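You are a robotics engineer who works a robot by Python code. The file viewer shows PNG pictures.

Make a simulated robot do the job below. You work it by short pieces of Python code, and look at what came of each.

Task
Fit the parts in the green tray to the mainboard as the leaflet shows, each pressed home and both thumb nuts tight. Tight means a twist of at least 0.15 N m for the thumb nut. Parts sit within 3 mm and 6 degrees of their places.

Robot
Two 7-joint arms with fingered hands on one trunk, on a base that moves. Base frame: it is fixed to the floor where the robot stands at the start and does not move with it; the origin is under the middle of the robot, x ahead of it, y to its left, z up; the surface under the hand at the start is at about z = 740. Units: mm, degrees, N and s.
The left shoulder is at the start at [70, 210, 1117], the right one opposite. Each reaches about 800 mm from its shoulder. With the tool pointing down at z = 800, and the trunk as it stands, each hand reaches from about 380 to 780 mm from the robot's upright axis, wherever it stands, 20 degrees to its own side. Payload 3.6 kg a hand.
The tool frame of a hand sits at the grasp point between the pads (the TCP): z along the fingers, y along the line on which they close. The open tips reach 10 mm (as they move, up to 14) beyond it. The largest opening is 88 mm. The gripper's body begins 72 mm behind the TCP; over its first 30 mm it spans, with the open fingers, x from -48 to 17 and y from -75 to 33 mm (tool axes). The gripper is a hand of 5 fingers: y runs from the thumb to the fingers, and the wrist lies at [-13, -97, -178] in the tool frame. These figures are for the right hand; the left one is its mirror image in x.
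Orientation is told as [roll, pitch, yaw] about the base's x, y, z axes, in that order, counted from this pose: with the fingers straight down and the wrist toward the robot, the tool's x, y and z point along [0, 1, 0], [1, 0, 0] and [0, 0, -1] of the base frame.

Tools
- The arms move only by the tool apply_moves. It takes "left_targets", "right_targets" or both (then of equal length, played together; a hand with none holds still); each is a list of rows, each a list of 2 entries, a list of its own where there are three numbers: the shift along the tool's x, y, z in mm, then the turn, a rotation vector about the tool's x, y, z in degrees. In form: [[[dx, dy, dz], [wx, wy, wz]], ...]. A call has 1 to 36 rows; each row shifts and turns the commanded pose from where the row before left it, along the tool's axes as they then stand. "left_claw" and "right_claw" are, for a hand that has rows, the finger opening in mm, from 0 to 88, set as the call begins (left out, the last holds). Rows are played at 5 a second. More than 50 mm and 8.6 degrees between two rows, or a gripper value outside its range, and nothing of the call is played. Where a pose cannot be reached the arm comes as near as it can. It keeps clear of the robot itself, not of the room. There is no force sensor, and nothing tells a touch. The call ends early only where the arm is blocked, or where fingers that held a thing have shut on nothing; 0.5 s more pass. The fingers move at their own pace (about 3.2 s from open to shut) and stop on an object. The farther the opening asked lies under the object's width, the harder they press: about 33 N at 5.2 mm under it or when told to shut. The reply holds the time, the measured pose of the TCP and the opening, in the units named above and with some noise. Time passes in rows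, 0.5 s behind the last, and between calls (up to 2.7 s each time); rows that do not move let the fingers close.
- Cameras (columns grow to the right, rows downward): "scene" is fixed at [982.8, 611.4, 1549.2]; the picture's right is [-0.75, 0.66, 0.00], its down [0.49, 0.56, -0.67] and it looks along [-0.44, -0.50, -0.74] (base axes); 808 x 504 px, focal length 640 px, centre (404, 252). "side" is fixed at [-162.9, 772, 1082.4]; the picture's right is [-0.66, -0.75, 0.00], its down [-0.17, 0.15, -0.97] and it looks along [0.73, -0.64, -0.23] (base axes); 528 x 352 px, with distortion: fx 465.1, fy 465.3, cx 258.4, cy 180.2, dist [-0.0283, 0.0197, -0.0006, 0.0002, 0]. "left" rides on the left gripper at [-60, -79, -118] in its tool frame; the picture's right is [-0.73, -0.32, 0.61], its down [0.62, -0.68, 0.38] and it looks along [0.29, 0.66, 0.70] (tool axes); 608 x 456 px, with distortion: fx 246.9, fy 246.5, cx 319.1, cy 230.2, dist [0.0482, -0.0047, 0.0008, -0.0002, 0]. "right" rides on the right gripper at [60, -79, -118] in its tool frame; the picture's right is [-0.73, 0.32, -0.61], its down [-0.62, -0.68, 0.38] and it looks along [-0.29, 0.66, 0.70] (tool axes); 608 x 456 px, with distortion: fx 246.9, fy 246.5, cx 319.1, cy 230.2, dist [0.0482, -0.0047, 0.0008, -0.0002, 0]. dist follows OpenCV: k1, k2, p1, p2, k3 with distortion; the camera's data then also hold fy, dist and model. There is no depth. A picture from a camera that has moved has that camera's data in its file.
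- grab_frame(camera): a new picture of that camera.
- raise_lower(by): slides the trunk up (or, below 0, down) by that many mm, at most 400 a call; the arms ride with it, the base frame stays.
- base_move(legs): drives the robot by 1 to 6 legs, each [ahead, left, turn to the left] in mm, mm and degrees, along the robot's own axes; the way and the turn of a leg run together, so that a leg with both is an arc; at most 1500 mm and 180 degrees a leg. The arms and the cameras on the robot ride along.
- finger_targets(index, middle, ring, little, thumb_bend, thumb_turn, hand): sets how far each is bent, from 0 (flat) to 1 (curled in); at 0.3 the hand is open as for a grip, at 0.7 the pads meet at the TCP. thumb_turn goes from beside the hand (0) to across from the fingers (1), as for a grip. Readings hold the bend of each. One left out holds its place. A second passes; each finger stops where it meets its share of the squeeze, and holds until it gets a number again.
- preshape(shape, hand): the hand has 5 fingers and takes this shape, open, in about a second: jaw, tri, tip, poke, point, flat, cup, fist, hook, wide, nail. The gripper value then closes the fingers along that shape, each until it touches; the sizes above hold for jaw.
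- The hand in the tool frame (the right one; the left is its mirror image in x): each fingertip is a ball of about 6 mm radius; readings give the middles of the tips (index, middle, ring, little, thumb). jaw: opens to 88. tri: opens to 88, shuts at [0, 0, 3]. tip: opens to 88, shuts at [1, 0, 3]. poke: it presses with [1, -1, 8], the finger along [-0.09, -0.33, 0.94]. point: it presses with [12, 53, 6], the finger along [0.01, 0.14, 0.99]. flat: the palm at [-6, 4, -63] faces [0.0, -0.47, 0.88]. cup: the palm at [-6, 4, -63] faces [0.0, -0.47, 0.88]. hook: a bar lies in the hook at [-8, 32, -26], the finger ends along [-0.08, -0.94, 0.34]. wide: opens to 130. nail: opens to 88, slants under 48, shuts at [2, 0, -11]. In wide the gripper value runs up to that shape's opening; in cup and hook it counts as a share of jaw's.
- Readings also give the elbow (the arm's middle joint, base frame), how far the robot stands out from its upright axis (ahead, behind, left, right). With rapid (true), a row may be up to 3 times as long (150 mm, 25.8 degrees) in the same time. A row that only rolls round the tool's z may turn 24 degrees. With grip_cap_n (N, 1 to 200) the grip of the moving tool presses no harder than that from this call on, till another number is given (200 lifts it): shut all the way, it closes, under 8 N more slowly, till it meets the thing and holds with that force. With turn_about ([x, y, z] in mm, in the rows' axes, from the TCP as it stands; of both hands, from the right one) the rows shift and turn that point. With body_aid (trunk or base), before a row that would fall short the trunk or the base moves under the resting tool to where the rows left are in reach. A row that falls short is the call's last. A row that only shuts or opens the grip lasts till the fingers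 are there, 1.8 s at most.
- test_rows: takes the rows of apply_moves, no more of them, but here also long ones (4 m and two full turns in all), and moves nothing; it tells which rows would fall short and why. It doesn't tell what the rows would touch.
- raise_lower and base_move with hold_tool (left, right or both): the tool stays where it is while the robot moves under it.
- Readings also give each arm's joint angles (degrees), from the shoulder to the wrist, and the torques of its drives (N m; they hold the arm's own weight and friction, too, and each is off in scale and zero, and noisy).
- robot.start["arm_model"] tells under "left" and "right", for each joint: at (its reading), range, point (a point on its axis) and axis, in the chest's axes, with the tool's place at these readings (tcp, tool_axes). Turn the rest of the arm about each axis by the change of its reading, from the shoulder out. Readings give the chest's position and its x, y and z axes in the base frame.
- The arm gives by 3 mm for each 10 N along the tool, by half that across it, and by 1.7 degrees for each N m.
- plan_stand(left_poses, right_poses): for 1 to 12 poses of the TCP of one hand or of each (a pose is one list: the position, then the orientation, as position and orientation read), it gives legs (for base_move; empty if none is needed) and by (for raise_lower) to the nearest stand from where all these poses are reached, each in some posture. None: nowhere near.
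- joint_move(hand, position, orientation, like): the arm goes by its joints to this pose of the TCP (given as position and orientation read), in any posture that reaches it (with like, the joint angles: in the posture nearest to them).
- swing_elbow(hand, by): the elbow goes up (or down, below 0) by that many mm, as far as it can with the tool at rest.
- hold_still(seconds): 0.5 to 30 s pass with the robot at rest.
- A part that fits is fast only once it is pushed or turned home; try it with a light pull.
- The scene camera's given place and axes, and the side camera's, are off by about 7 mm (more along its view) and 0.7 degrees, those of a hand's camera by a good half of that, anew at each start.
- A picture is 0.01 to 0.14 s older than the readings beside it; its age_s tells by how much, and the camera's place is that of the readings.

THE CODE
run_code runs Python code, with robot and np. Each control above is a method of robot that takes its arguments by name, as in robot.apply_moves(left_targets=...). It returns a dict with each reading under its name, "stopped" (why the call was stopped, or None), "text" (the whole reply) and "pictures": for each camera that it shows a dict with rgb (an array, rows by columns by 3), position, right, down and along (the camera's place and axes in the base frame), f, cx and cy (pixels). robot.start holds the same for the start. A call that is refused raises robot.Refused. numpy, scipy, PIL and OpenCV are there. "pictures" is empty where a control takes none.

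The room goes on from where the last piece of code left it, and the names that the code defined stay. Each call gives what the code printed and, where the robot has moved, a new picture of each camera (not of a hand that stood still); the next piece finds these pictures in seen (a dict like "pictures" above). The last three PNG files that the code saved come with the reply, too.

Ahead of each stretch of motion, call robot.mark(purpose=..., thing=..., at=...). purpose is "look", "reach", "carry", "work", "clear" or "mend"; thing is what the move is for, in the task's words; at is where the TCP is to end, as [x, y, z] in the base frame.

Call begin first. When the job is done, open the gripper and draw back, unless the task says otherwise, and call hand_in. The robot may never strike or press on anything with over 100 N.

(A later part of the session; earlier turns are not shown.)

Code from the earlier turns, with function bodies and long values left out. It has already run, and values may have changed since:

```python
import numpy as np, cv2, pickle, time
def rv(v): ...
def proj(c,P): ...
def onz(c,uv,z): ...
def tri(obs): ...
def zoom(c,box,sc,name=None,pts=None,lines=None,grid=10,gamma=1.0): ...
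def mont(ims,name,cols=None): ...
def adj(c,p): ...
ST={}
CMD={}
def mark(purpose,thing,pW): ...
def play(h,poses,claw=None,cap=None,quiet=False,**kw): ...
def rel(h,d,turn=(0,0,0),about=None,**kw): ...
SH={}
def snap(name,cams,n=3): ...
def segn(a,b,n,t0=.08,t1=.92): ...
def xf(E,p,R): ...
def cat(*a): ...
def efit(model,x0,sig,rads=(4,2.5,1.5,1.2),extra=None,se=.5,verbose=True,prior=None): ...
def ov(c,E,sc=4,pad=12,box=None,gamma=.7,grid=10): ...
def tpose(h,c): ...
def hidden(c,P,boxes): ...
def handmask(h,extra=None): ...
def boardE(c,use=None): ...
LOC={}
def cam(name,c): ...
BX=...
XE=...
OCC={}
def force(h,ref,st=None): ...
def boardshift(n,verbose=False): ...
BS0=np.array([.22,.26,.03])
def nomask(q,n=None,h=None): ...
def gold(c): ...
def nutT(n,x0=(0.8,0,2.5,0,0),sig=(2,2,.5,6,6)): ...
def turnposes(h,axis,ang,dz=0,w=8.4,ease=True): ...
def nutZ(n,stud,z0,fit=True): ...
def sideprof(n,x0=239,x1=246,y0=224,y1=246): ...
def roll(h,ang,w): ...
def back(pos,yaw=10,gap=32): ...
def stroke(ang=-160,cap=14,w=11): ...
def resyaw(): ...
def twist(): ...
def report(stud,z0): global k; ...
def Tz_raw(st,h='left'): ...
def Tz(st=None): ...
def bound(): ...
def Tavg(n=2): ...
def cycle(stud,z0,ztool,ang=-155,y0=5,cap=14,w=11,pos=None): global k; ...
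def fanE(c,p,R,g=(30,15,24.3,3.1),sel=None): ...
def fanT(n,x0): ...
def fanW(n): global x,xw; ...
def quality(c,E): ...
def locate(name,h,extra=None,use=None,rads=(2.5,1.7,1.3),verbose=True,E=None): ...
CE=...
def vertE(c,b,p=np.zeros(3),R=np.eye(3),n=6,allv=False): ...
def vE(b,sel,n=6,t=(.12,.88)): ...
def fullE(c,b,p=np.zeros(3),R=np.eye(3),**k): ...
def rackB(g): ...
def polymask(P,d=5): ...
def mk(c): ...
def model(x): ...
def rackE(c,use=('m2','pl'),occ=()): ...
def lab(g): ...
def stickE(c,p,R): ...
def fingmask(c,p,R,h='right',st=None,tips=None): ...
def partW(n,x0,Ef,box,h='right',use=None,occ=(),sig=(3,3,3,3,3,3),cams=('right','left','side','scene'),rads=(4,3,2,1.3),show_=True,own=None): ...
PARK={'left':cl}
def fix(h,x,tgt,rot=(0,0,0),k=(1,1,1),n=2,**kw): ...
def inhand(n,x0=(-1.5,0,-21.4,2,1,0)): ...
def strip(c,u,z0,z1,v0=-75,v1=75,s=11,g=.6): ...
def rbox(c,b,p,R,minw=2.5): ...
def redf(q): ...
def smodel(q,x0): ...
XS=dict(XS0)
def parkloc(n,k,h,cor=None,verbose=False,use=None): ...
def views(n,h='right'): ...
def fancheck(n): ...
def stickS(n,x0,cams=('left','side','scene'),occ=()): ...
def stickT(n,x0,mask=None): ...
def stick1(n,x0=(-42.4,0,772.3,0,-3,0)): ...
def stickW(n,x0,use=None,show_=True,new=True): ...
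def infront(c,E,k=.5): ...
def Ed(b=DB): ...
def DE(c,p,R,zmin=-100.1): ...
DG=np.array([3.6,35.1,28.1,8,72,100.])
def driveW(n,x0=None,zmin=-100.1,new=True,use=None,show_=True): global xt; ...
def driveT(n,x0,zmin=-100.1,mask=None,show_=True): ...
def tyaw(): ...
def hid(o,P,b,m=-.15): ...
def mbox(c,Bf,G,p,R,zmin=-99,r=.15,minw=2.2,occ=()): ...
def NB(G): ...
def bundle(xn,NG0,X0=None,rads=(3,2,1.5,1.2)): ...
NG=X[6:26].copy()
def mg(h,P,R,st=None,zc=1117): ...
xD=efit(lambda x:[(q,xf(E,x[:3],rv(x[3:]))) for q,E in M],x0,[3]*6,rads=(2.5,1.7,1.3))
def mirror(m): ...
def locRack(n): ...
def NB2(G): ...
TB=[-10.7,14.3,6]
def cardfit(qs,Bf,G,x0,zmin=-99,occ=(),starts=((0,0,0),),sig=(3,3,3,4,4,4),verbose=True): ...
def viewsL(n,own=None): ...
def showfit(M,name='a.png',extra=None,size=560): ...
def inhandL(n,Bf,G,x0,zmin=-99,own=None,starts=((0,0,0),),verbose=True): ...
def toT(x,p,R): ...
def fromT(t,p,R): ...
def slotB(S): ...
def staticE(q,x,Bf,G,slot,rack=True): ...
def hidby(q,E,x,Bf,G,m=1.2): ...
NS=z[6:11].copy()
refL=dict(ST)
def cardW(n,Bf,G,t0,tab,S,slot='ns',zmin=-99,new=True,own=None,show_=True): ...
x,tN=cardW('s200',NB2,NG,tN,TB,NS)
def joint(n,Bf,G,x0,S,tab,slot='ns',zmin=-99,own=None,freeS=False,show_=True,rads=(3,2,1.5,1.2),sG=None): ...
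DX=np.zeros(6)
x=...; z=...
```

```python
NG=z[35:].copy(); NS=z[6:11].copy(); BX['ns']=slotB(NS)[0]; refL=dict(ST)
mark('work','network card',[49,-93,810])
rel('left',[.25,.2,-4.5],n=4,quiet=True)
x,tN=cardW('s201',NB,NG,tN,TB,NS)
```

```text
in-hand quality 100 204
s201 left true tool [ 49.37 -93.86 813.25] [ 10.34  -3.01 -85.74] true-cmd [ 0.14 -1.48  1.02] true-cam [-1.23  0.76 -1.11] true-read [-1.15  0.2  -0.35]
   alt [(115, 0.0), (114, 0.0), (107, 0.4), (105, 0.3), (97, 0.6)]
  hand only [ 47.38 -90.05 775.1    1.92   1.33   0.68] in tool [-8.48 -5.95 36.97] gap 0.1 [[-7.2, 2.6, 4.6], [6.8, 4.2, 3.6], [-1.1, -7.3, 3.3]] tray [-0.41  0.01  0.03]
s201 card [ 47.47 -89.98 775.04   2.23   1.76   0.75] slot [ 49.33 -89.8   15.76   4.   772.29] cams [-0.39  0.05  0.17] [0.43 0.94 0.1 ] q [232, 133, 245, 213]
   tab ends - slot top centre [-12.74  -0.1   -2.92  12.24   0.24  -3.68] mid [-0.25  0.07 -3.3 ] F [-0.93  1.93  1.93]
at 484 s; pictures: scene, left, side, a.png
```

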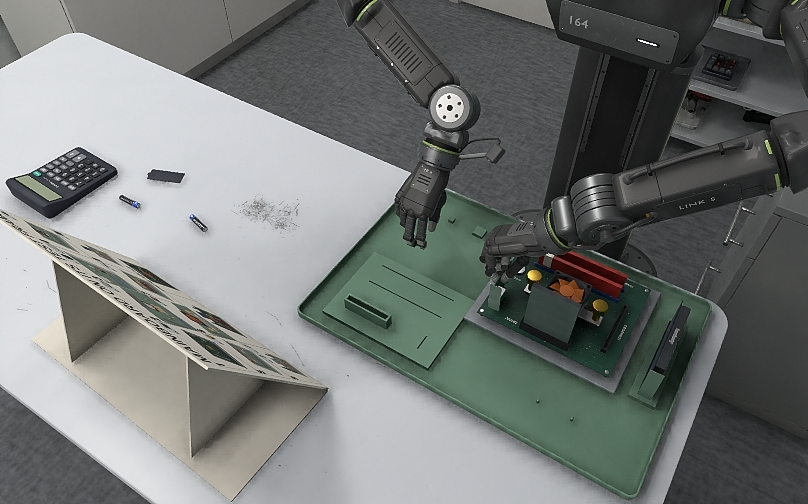

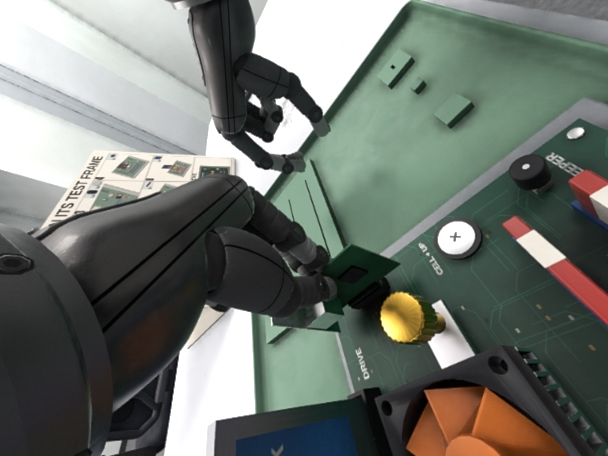

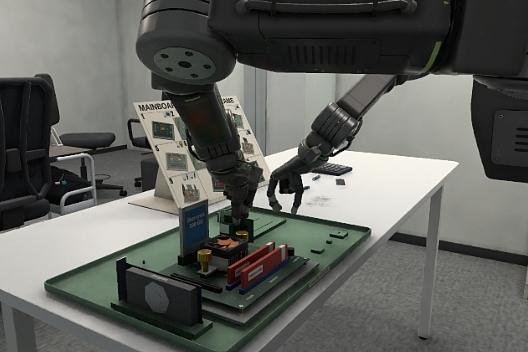

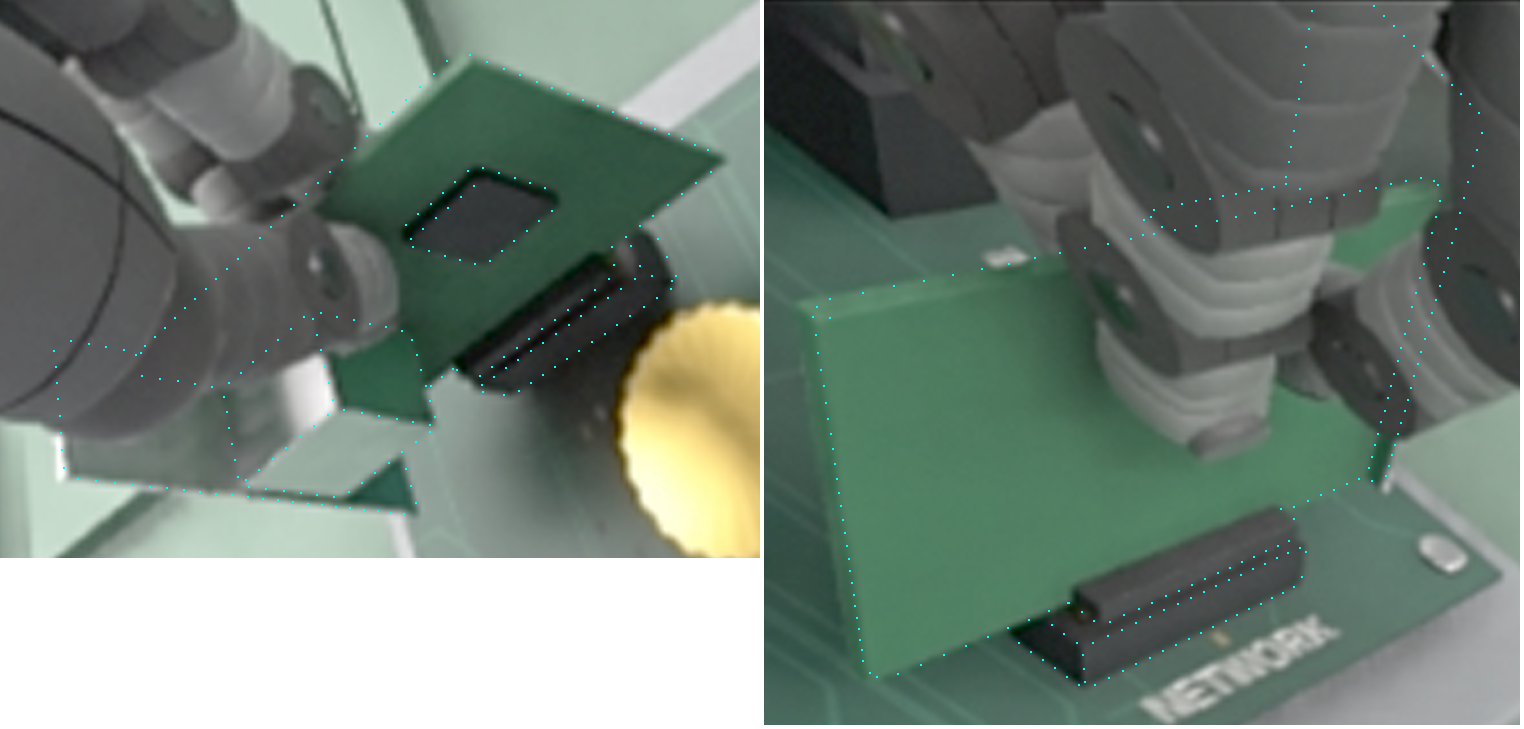

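```python
p,R=CMD['left']
play('left',[(p+[-.9,1.2,-z_],R) for z_ in (.2,1,2.5,4,5.5,7)],claw=0,cap=18,quiet=True)
x,tN=cardW('s202',NB,NG,tN,TB,NS)
```

```text
in-hand quality 91 202
s202 left true tool [ 47.41 -91.89 809.47] [ 10.52  -3.15 -85.82] true-cmd [-0.92 -0.71  4.24] true-cam [ 0.14  0.01 -0.01] true-read [-0.57 -0.15 -0.73]
   alt [(113, 0.0), (112, 0.0), (75, 0.1), (69, 2.8), (52, 2.5)]
  hand only [ 47.08 -89.82 772.9    0.05  -0.16  -0.65] in tool [-6.82 -4.1  35.75] gap 0.1 [[-5.9, 3.0, 2.7], [8.2, 3.7, 2.1], [1.2, -5.5, 2.6]] tray [-0.41  0.06  0.02]
s202 card [ 47.33 -89.86 772.57   0.36   0.14  -0.51] slot [ 49.33 -89.8   15.76   4.   772.29] cams [-0.35  0.1   0.12] [ 0.1   0.88 -0.65] q [213, 114, 249, 210]
   tab ends - slot top centre [-12.72   0.07  -5.69  12.28  -0.15  -5.75] mid [-0.22 -0.04 -5.72] F [-1.67  3.24  7.59]
at 486 s; pictures: scene, left, side, a.png
```

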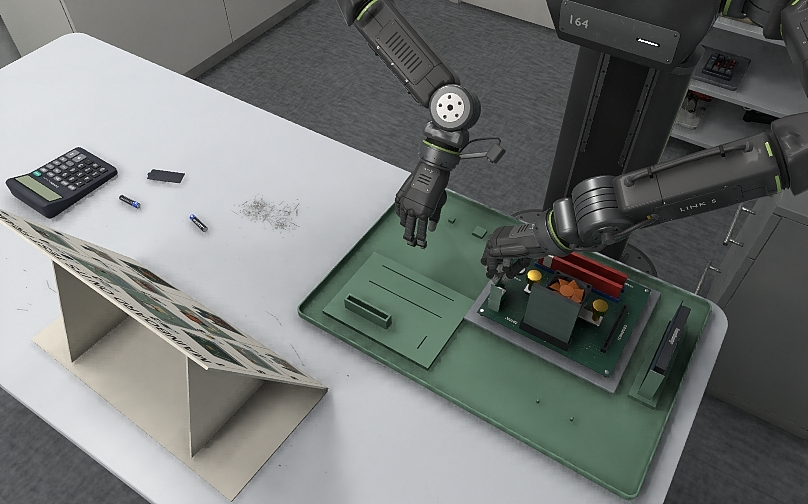

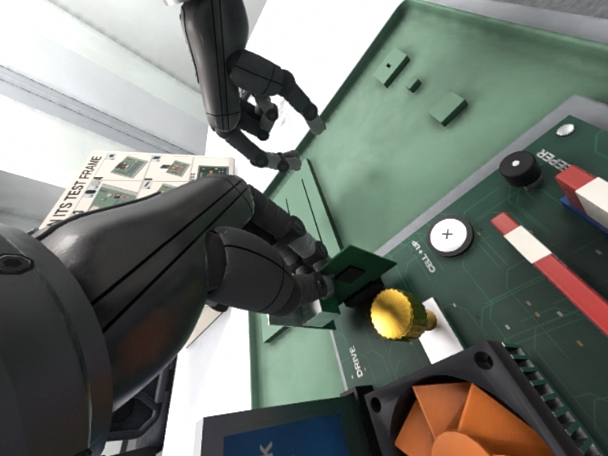

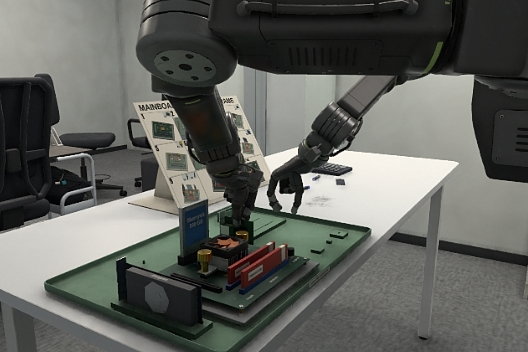

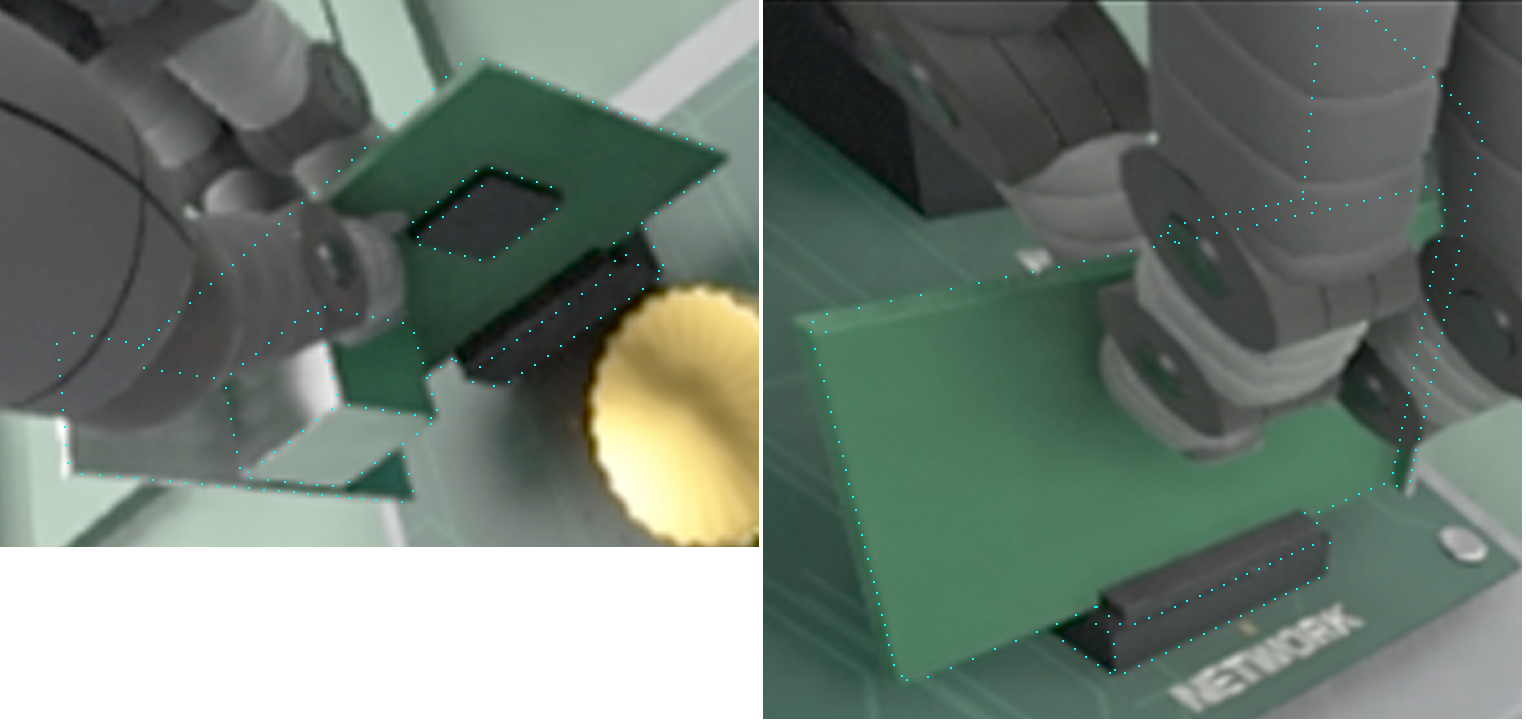

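```python
rel('left',[0,0,-4.5],n=3,quiet=True)
x,tN=cardW('s203',NB,NG,tN,TB,NS)
```

```text
in-hand quality 91 202
s203 left true tool [ 47.63 -92.01 808.91] [ 10.67  -3.2  -85.84] true-cmd [-0.71 -0.84  8.18] true-cam [-0.81 -0.86 -0.02] true-read [-1.04  0.56 -1.29]
   alt [(113, 0.0), (112, 0.0), (112, 0.0), (68, 2.8), (56, 2.5)]
  hand only [ 46.98 -89.72 773.07   0.05  -0.14  -0.68] in tool [-7.08 -4.34 34.95] gap 0.1 [[-5.7, 1.8, 2.9], [8.0, 3.7, 3.2], [1.2, -5.5, 2.6]] tray [-0.42  0.05  0.03]
s203 card [ 47.06 -89.81 772.65   0.05  -0.11  -0.78] slot [ 49.33 -89.8   15.76   4.   772.29] cams [-0.31  0.11  0.06] [ 0.13  0.48 -0.65] q [215, 101, 245, 208]
   tab ends - slot top centre [-12.96   0.14  -5.66  12.04  -0.2   -5.61] mid [-0.46 -0.03 -5.64] F [-4.08  3.55 15.71]
at 487 s; pictures: scene, side, a.png
```

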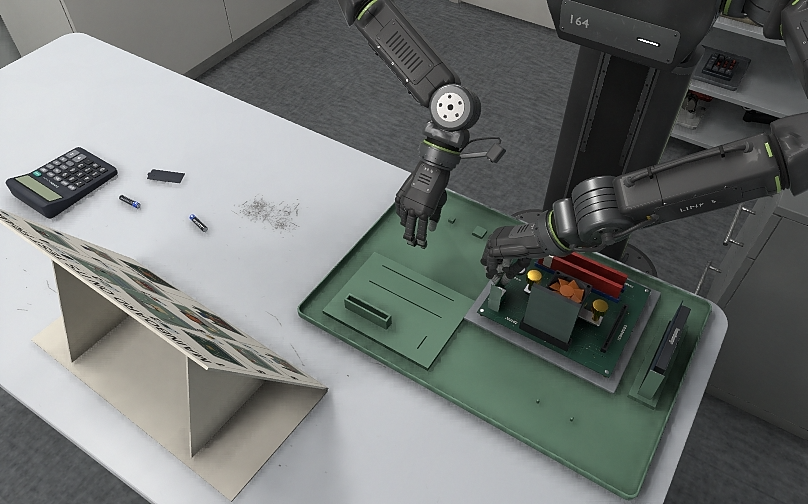

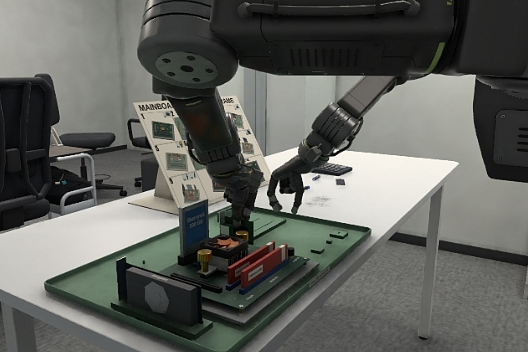

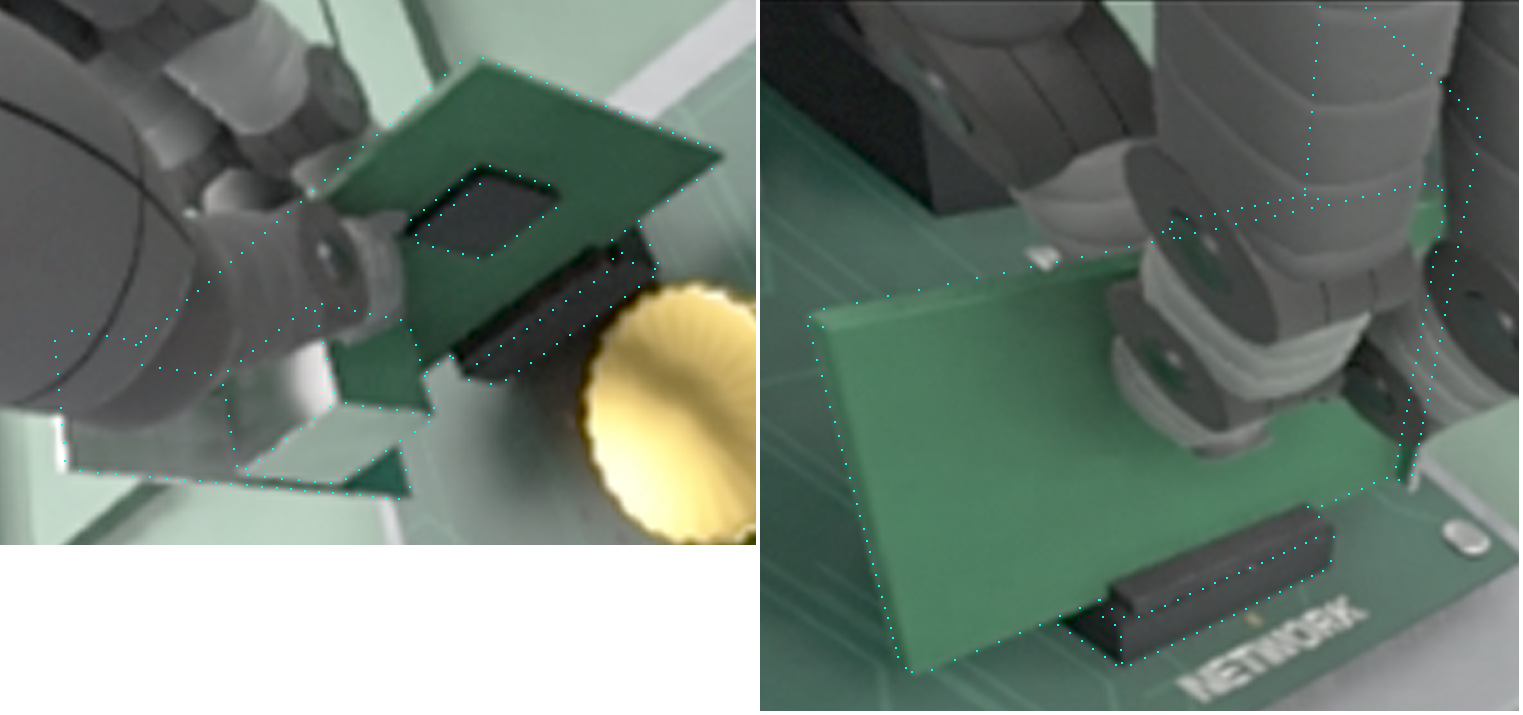

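```python
rel('left',[0,0,10.3],n=4,quiet=True)
x,tN=cardW('s204',NB,NG,tN,TB,NS)
```

```text
in-hand quality 91 202
s204 left true tool [ 47.76 -91.77 810.16] [ 10.54  -3.18 -85.96] true-cmd [-0.57 -0.59 -0.87] true-cam [-0.84 -0.89  0.23] true-read [-1.14 -0.69 -1.64]
   alt [(116, 0.0), (116, 0.0), (115, 0.0), (70, 2.8), (49, 2.7)]
  hand only [ 47.15 -89.84 772.78   0.04  -0.14  -0.6 ] in tool [-7.27 -4.03 36.5 ] gap 0.1 [[-6.7, 3.4, 3.1], [7.9, 3.8, 3.7], [1.2, -5.5, 2.6]] tray [-0.43  0.09  0.02]
s204 card [ 47.28 -89.84 772.63   0.28   0.14  -0.52] slot [ 49.33 -89.8   15.76   4.   772.29] cams [-0.28  0.04  0.09] [0.43 0.93 0.16] q [216, 114, 247, 207]
   tab ends - slot top centre [-12.77   0.09  -5.64  12.23  -0.14  -5.7 ] mid [-0.27 -0.03 -5.67] F [-2.78  0.73 -0.45]
at 488 s; pictures: scene, side, a.png
```

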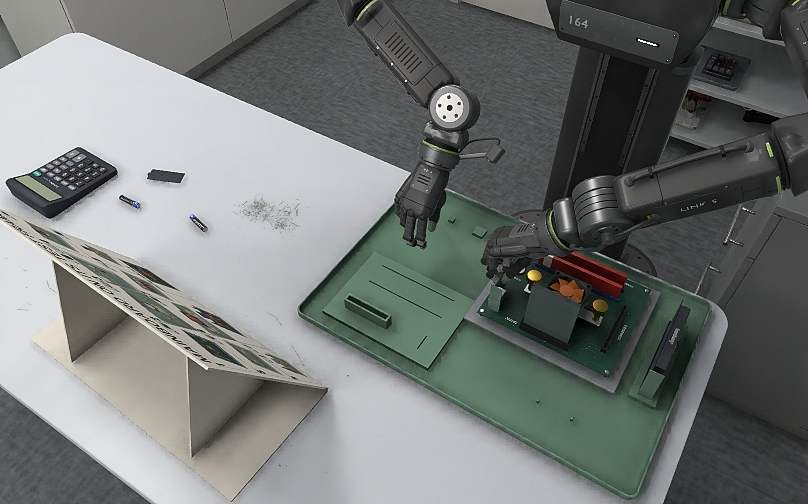

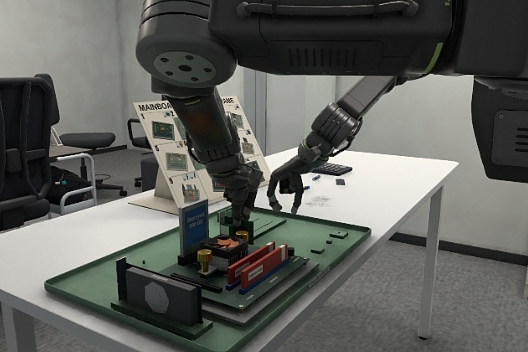

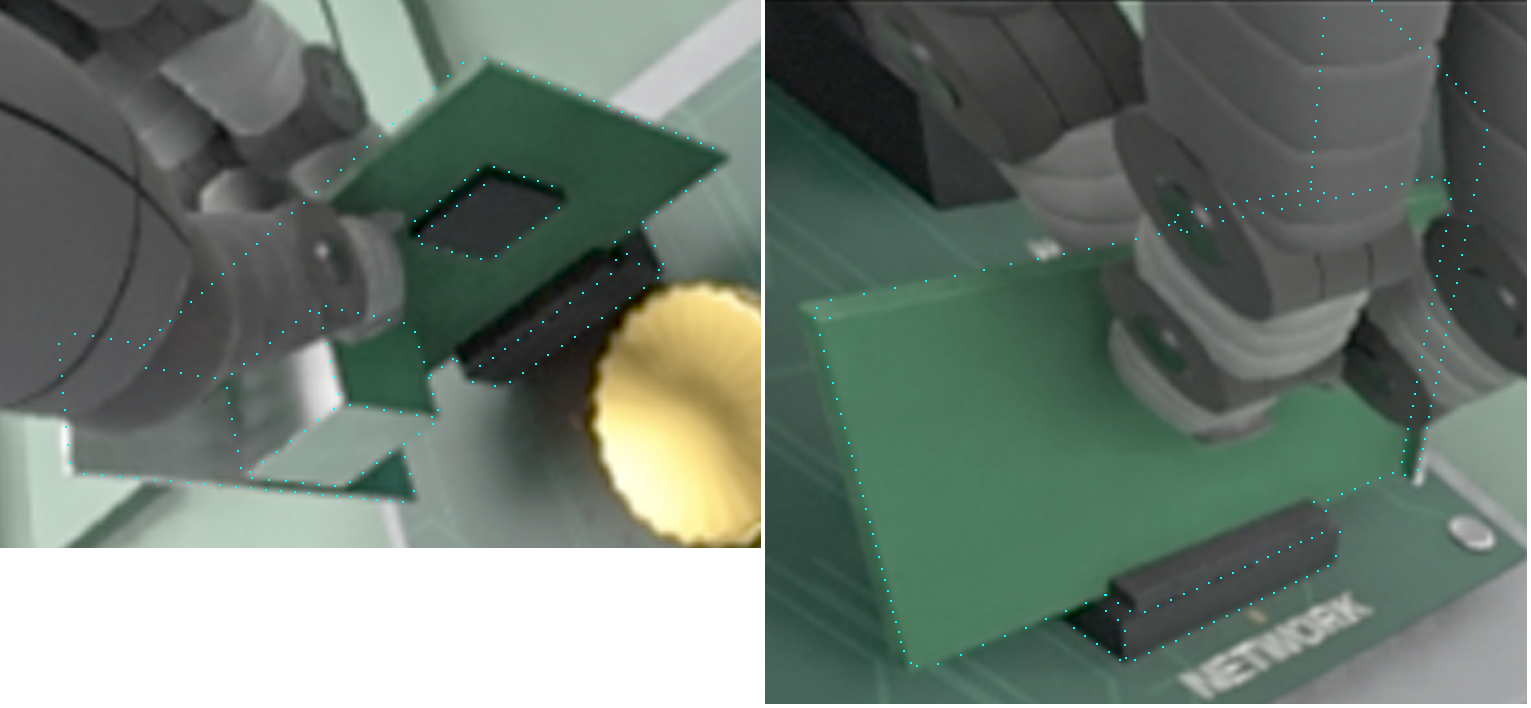

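```python
rel('left',[0,0,1.4],n=1,quiet=True)
x,tN=cardW('s205',NB,NG,tN,TB,NS,show_=False)
ims=[]
cor=np.array([[a,b,c] for a in(-62,92) for b in(140,172) for c in(745,818)])
for n,k in (('s23','left'),('s24','left'),('s100','left'),('s194','left'),('s125','right'),('s186','right'),('s205','scene'),('s205','side')):
    q=nomask(cam(n,k)); H,W=q['rgb'].shape[:2]
    uv=proj(q,cor); lo=np.maximum(uv.min(0)-3,0); hi=np.minimum(uv.max(0)+3,[W,H]); sc=500/max(hi-lo)
    ims.append(zoom(q,(*lo,*hi),sc,gamma=.5)); print(n,k,q['position'],(n,k) in LOC)
mont(ims,'a.png',3)
```

```text
in-hand quality 89 199
s205 left true tool [ 47.86 -91.64 810.63] [ 10.44  -3.15 -85.94] true-cmd [-0.47 -0.46 -1.8 ] true-cam [-0.54 -1.43 -2.06] true-read [-1.07 -0.66 -1.67]
   alt [(115, 0.0), (115, 0.0), (109, 0.2), (104, 0.6), (63, 4.0)]
  hand only [ 46.97 -89.74 772.97  -0.04  -0.1   -0.68] in tool [-7.54 -4.02 36.74] gap 0.1 [[-6.7, 3.4, 3.1], [7.9, 3.8, 3.7], [1.2, -5.5, 2.6]] tray [-0.45  0.08  0.03]
s205 card [ 47.26 -89.85 772.61   0.3    0.22  -0.51] slot [ 49.33 -89.8   15.76   4.   772.29] cams [-0.27  0.09  0.09] [0.36 0.7  0.15] q [213, 116, 246, 210]
   tab ends - slot top centre [-12.8    0.08  -5.64  12.2   -0.14  -5.74] mid [-0.3  -0.03 -5.69] F [-2.5  -1.1  -6.04]
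s23 left [ 69.56 179.61 892.71] False
s24 left [ 71.71 177.14 857.65] False
s100 left [-93.88 228.43 967.24] True
s194 left [-97.1  227.7  966.58] True
s125 right [-117.97   64.41  914.96] True
s186 right [  0.02  60.4  983.61] True
s205 scene [ 633.74  112.51 1553.43] False
s205 side [-422.04  584.14 1083.88] False
at 488 s; pictures: scene, side, a.png
```

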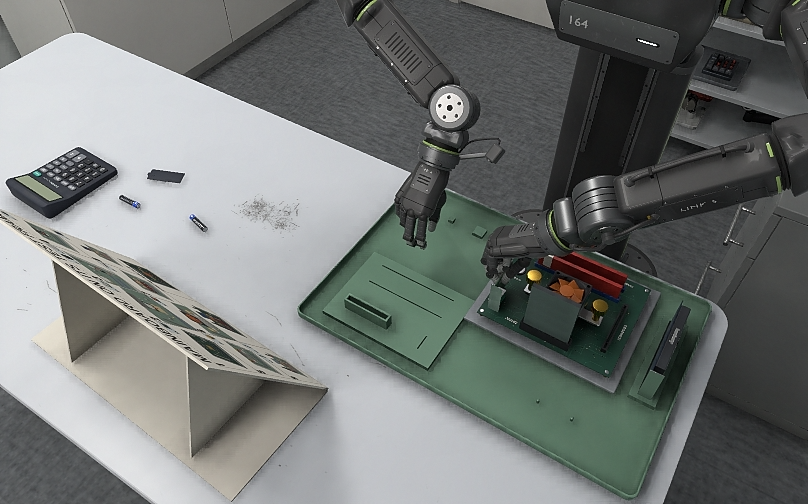

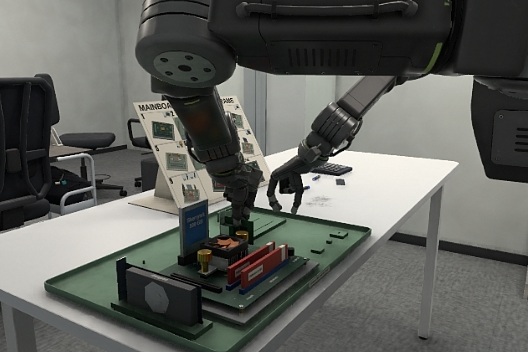

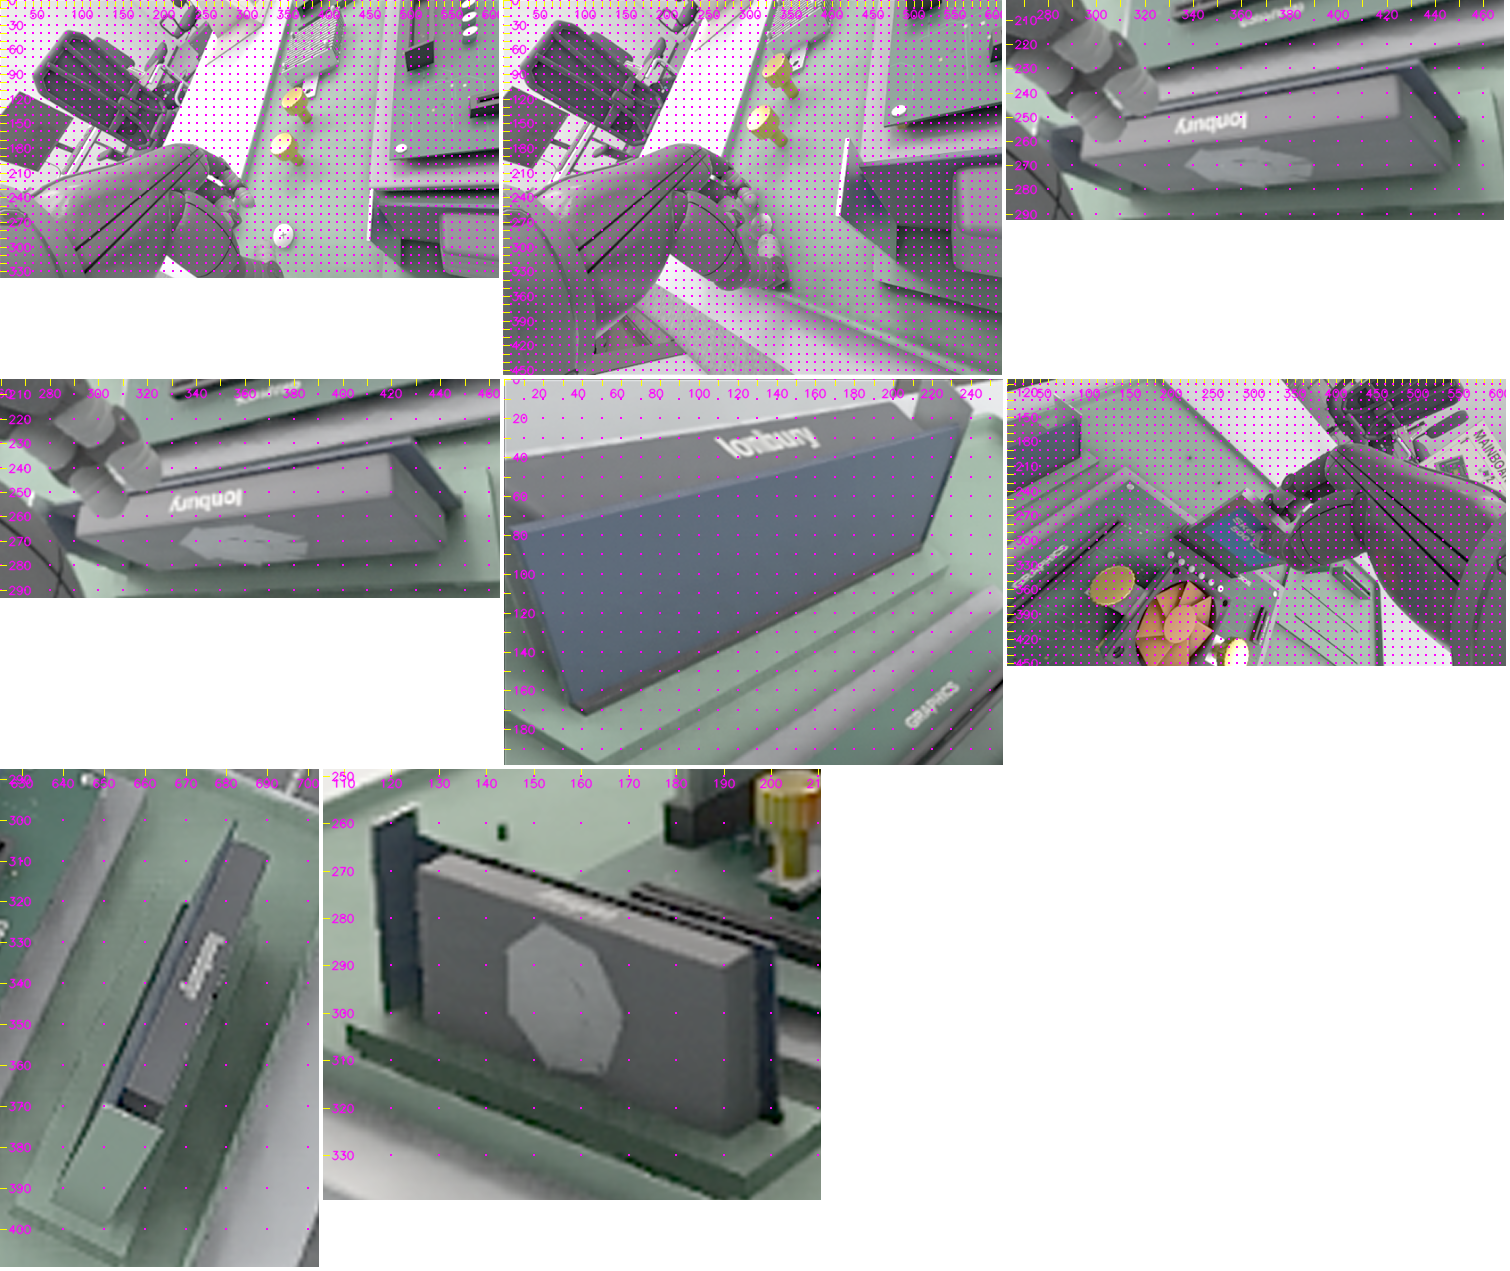

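```python
xN=x.copy()
C={k:nomask(cam(*k)) for k in (('s23','left'),('s24','left'),('s100','left'),('s194','left'),('s125','right'),('s186','right'),('s184','right'),('s205','scene'),('s205','side'))}
a,b,d,e=C['s100','left'],C['s125','right'],C['s205','scene'],C['s205','side']
for nm,obs in dict(ntop=[(a,(432.5,227.5)),(b,(6,77)),(d,(682.5,300.5)),(e,(200.5,286))],nbot=[(a,(451,253)),(b,(39,169)),(e,(201,323))],ftop=[(b,(232,24)),(e,(125,263.5))],
  ctl=[(a,(425.5,249)),(d,(690.5,309)),(e,(190,290.5))],cftl=[(a,(295,266)),(b,(199,12)),(e,(125.5,269))],cbl=[(a,(446,271)),(e,(191,326))],br=[(b,(240,14.5)),(e,(125,256.5)),(d,(650,369.5))]).items():
    p,r=tri(obs); print(nm,p,np.abs(r).max().round(1))
mont([zoom(C['s23','left'],(430,170,608,340),4,gamma=.5,grid=20),zoom(C['s24','left'],(390,140,608,390),3,gamma=.5,grid=20),zoom(C['s125','right'],(0,0,260,200),3,gamma=.5,grid=20),zoom(C['s205','scene'],(615,280,715,415),5,gamma=.6,grid=0)],'a.png',2)
```

```text
ntop [-56.68 150.12 808.49] 1.0
nbot [-56.18 149.29 753.56] 0.8
ftop [ 85.   150.43 807.43] 0.8
ctl [-50.63 163.63 805.58] 0.7
cftl [ 67.17 163.56 806.31] 0.8
cbl [-50.41 163.37 753.43] 0.3
br [ 86.51 148.01 816.19] 0.3
at 488 s; pictures: a.png
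```

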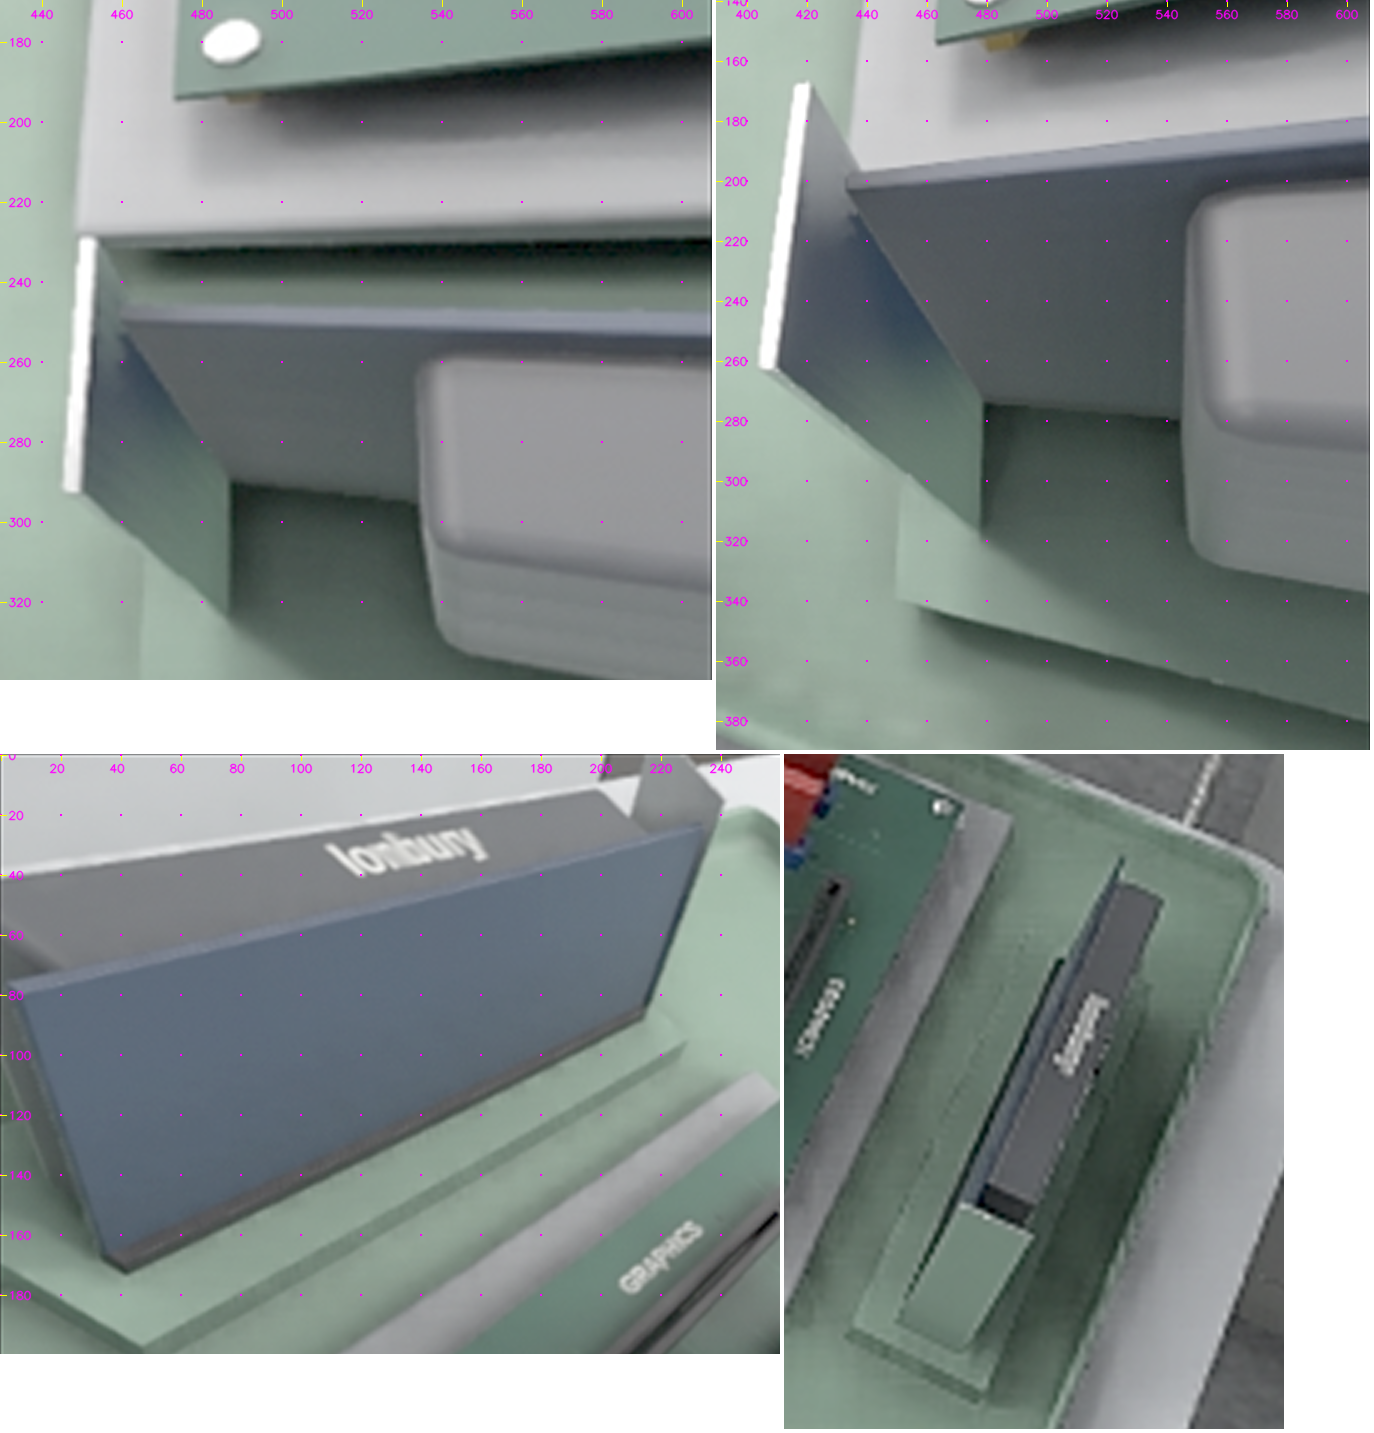

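```python
def mbox(c,Bf,G,p,R,zmin=-99,minw=2.2,occ=()):
    o=(c['position']-p)@R; B=Bf(G); items=[]; rad=getattr(Bf,'rad',{})
    for bi,b in enumerate(B):
      for ax in range(3):
        a1,a2=[a for a in range(3) if a!=ax]
        for i in (0,1):
          for j in (0,1):
            v1=(o[a1]-b[2*a1+i])*(2*i-1)>0; v2=(o[a2]-b[2*a2+j])*(2*j-1)>0
            if not(v1 or v2): continue
            A=np.zeros(3); A[a1]=b[2*a1+i]; A[a2]=b[2*a2+j]; Bq=A.copy(); A[ax]=b[2*ax]; Bq[ax]=b[2*ax+1]
            M1=(A+Bq)/2; M2=M1.copy(); M0=M1.copy(); M1[a1]=b[2*a1+1-i]; M2[a2]=b[2*a2+1-j]
            un=lambda P:(P-o)/np.linalg.norm(P-o); nn=np.cross(un(A),un(Bq)); L=np.arcsin(min(np.linalg.norm(nn),1))*c['f']*1.15
            if not(L>=4): continue
            nn/=np.linalg.norm(nn); w=min(abs(nn@un(M1)),abs(nn@un(M2)))*c['f']*1.15
            if v1 and v2 and (w<minw or bi in rad): continue
            off=np.zeros(3); r=rad.get(bi,0)
            if r:
                off[a1]=-(2*i-1)*r; off[a2]=-(2*j-1)*r; d=o-A-off; k=np.zeros(3); k[a1]=-d[a2]; k[a2]=d[a1]
                if k[a1]*(2*i-1)+k[a2]*(2*j-1)<0: k=-k
                off+=k*r/np.linalg.norm(k)
            items.append((bi,ax,a1,a2,i,j,int(np.clip(L/3,2,36)),min(.35,1.5/L+.01+r/(Bq[ax]-A[ax])),off))
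    def g0(G):
        B=Bf(G); out=[]
        for bi,ax,a1,a2,i,j,n,e,off in items:
            b=B[bi]; A=np.zeros(3); A[a1]=b[2*a1+i]; A[a2]=b[2*a2+j]; Bq=A.copy(); A[ax]=b[2*ax]; Bq[ax]=b[2*ax+1]; out.append(segn(A+off,Bq+off,n,e,1-e))
        return cat(*out)
    E=g0(G); own=np.concatenate([[it[0]]*it[6] for it in items]); ok=(E[:,0,2]>zmin)&infront(c,xf(E,p,R))
    for bi,b in enumerate(B): ok&=~(hid(o,E[:,0],b)&(own!=bi))
    for b in occ: ok&=~hid(c['position'],E[:,0]@R.T+p,b,.5)
    return lambda G:g0(G)[ok]
def GB(G): return [[-G[0],G[0],-.8,.8,G[1],G[2]],[G[0],G[0]+1,G[3],G[4],G[5],G[6]],[G[7],G[8],.8,G[9],G[10],G[11]],[G[12],G[13],-G[14],-.8,0,G[15]]]
GB.rad={2:1.6}
GG0=np.array([71.3,.2,56,-2.5,15,.2,64.5,-66,54.5,14.2,.5,54,-71,71,3.9,2.7]); xg=np.array([14.7,150,752.1,0,0,0])
for k in C:
    if k[1] in('left','right'): C[k]['mask']=handmask(k[1])
for n in ('s23','s24'):
    C[n,'left']['mask']=handmask('left')
keys=list(C)
HP0=np.array([-66,95.5,133,171.5,752.1]); HB=lambda H:[[*H[:4],744.4,H[4]]]
print(onz(C['s125','right'],np.array([[47,193],[229,96.]]),752.1),onz(C['s205','side'],np.array([[110.5,302.5],[194,333.5]]),752.1))
PL={}
for k in keys:
    q=C[k]; E=boardE(q,['gs','outline','plate','screws','ds','caps']); E=E[infront(q,E)]; PL[k]=E[~hidby(q,E,xg,GB,GG0,2)]
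def bundleG(xn,G0,rads=(4,3,2,1.5,1.2)):
    gs={k:mbox(C[k],GB,G0,xn[:3],rv(xn[3:]),minw=5) for k in keys}; m=6+len(G0)
    def mod(x): return [(adj(C[k],x[m+6*i:m+6+6*i]),cat(xf(gs[k](x[6:m]),x[:3],rv(x[3:6])),PL[k])) for i,k in enumerate(keys)]
    sg=np.r_[2,2,.01,2,1,1,[1.5]*len(G0),np.concatenate([[1,1,1,.15,.15,.15] if k not in LOC and k[1] in('left','right') else [.4,.4,.4,.05,.05,.05] for k in keys])]
    x0=np.r_[xn,G0,np.zeros(6*len(keys))]
    x=efit(mod,x0,sg,rads=rads,verbose=False); return x,mod
X,mod=bundleG(xg,GG0)
print(X[:6]); print(X[6:22]); print(X[22:].reshape(-1,6))
ims=[]
for (q,E),k in zip(mod(X),keys):
    H,W=q['rgb'].shape[:2]; uv=proj(q,E[:len(E)-len(PL[k]),0]); uv=uv[(uv>0).all(1)&(uv<[W,H]).all(1)]; lo=np.maximum(uv.min(0)-12,0); hi=np.minimum(uv.max(0)+12,[W,H]); ims.append(ov(q,E,500/max(hi-lo),box=(*lo,*hi),grid=0,gamma=.55))
mont(ims,'a.png',3)
```

```text
[[-63.7  138.84 752.1 ]
 [ 93.24 136.39 752.1 ]] [[ 92.16 175.86 752.1 ]
 [-64.37 173.27 752.1 ]]
[ 15.02 148.87 752.1   -0.72  -0.26  -0.16]
[ 71.67  -3.02  54.74  -1.17  16.07   1.66  62.69 -66.17  54.28  15.81   1.26  53.93 -72.09  71.     1.35  -1.06]
[[ 0.59  0.1   0.44  0.16  0.24 -0.17]
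 [ 1.22  0.66  1.09  0.26  0.04 -0.55]
 [ 0.08 -0.27  0.05 -0.02 -0.02  0.01]
 [-0.08 -0.22 -0.06 -0.01 -0.    0.04]
 [-0.31  0.14  0.08  0.02  0.05 -0.05]
 [ 0.11 -0.1  -0.12 -0.03  0.01  0.05]
 [ 0.3  -0.37 -0.56 -0.04 -0.02  0.09]
 [-0.17 -0.07 -0.46  0.01  0.01  0.01]
 [-0.18  0.    0.15  0.01 -0.   -0.  ]]
at 488 s; pictures: a.png
```

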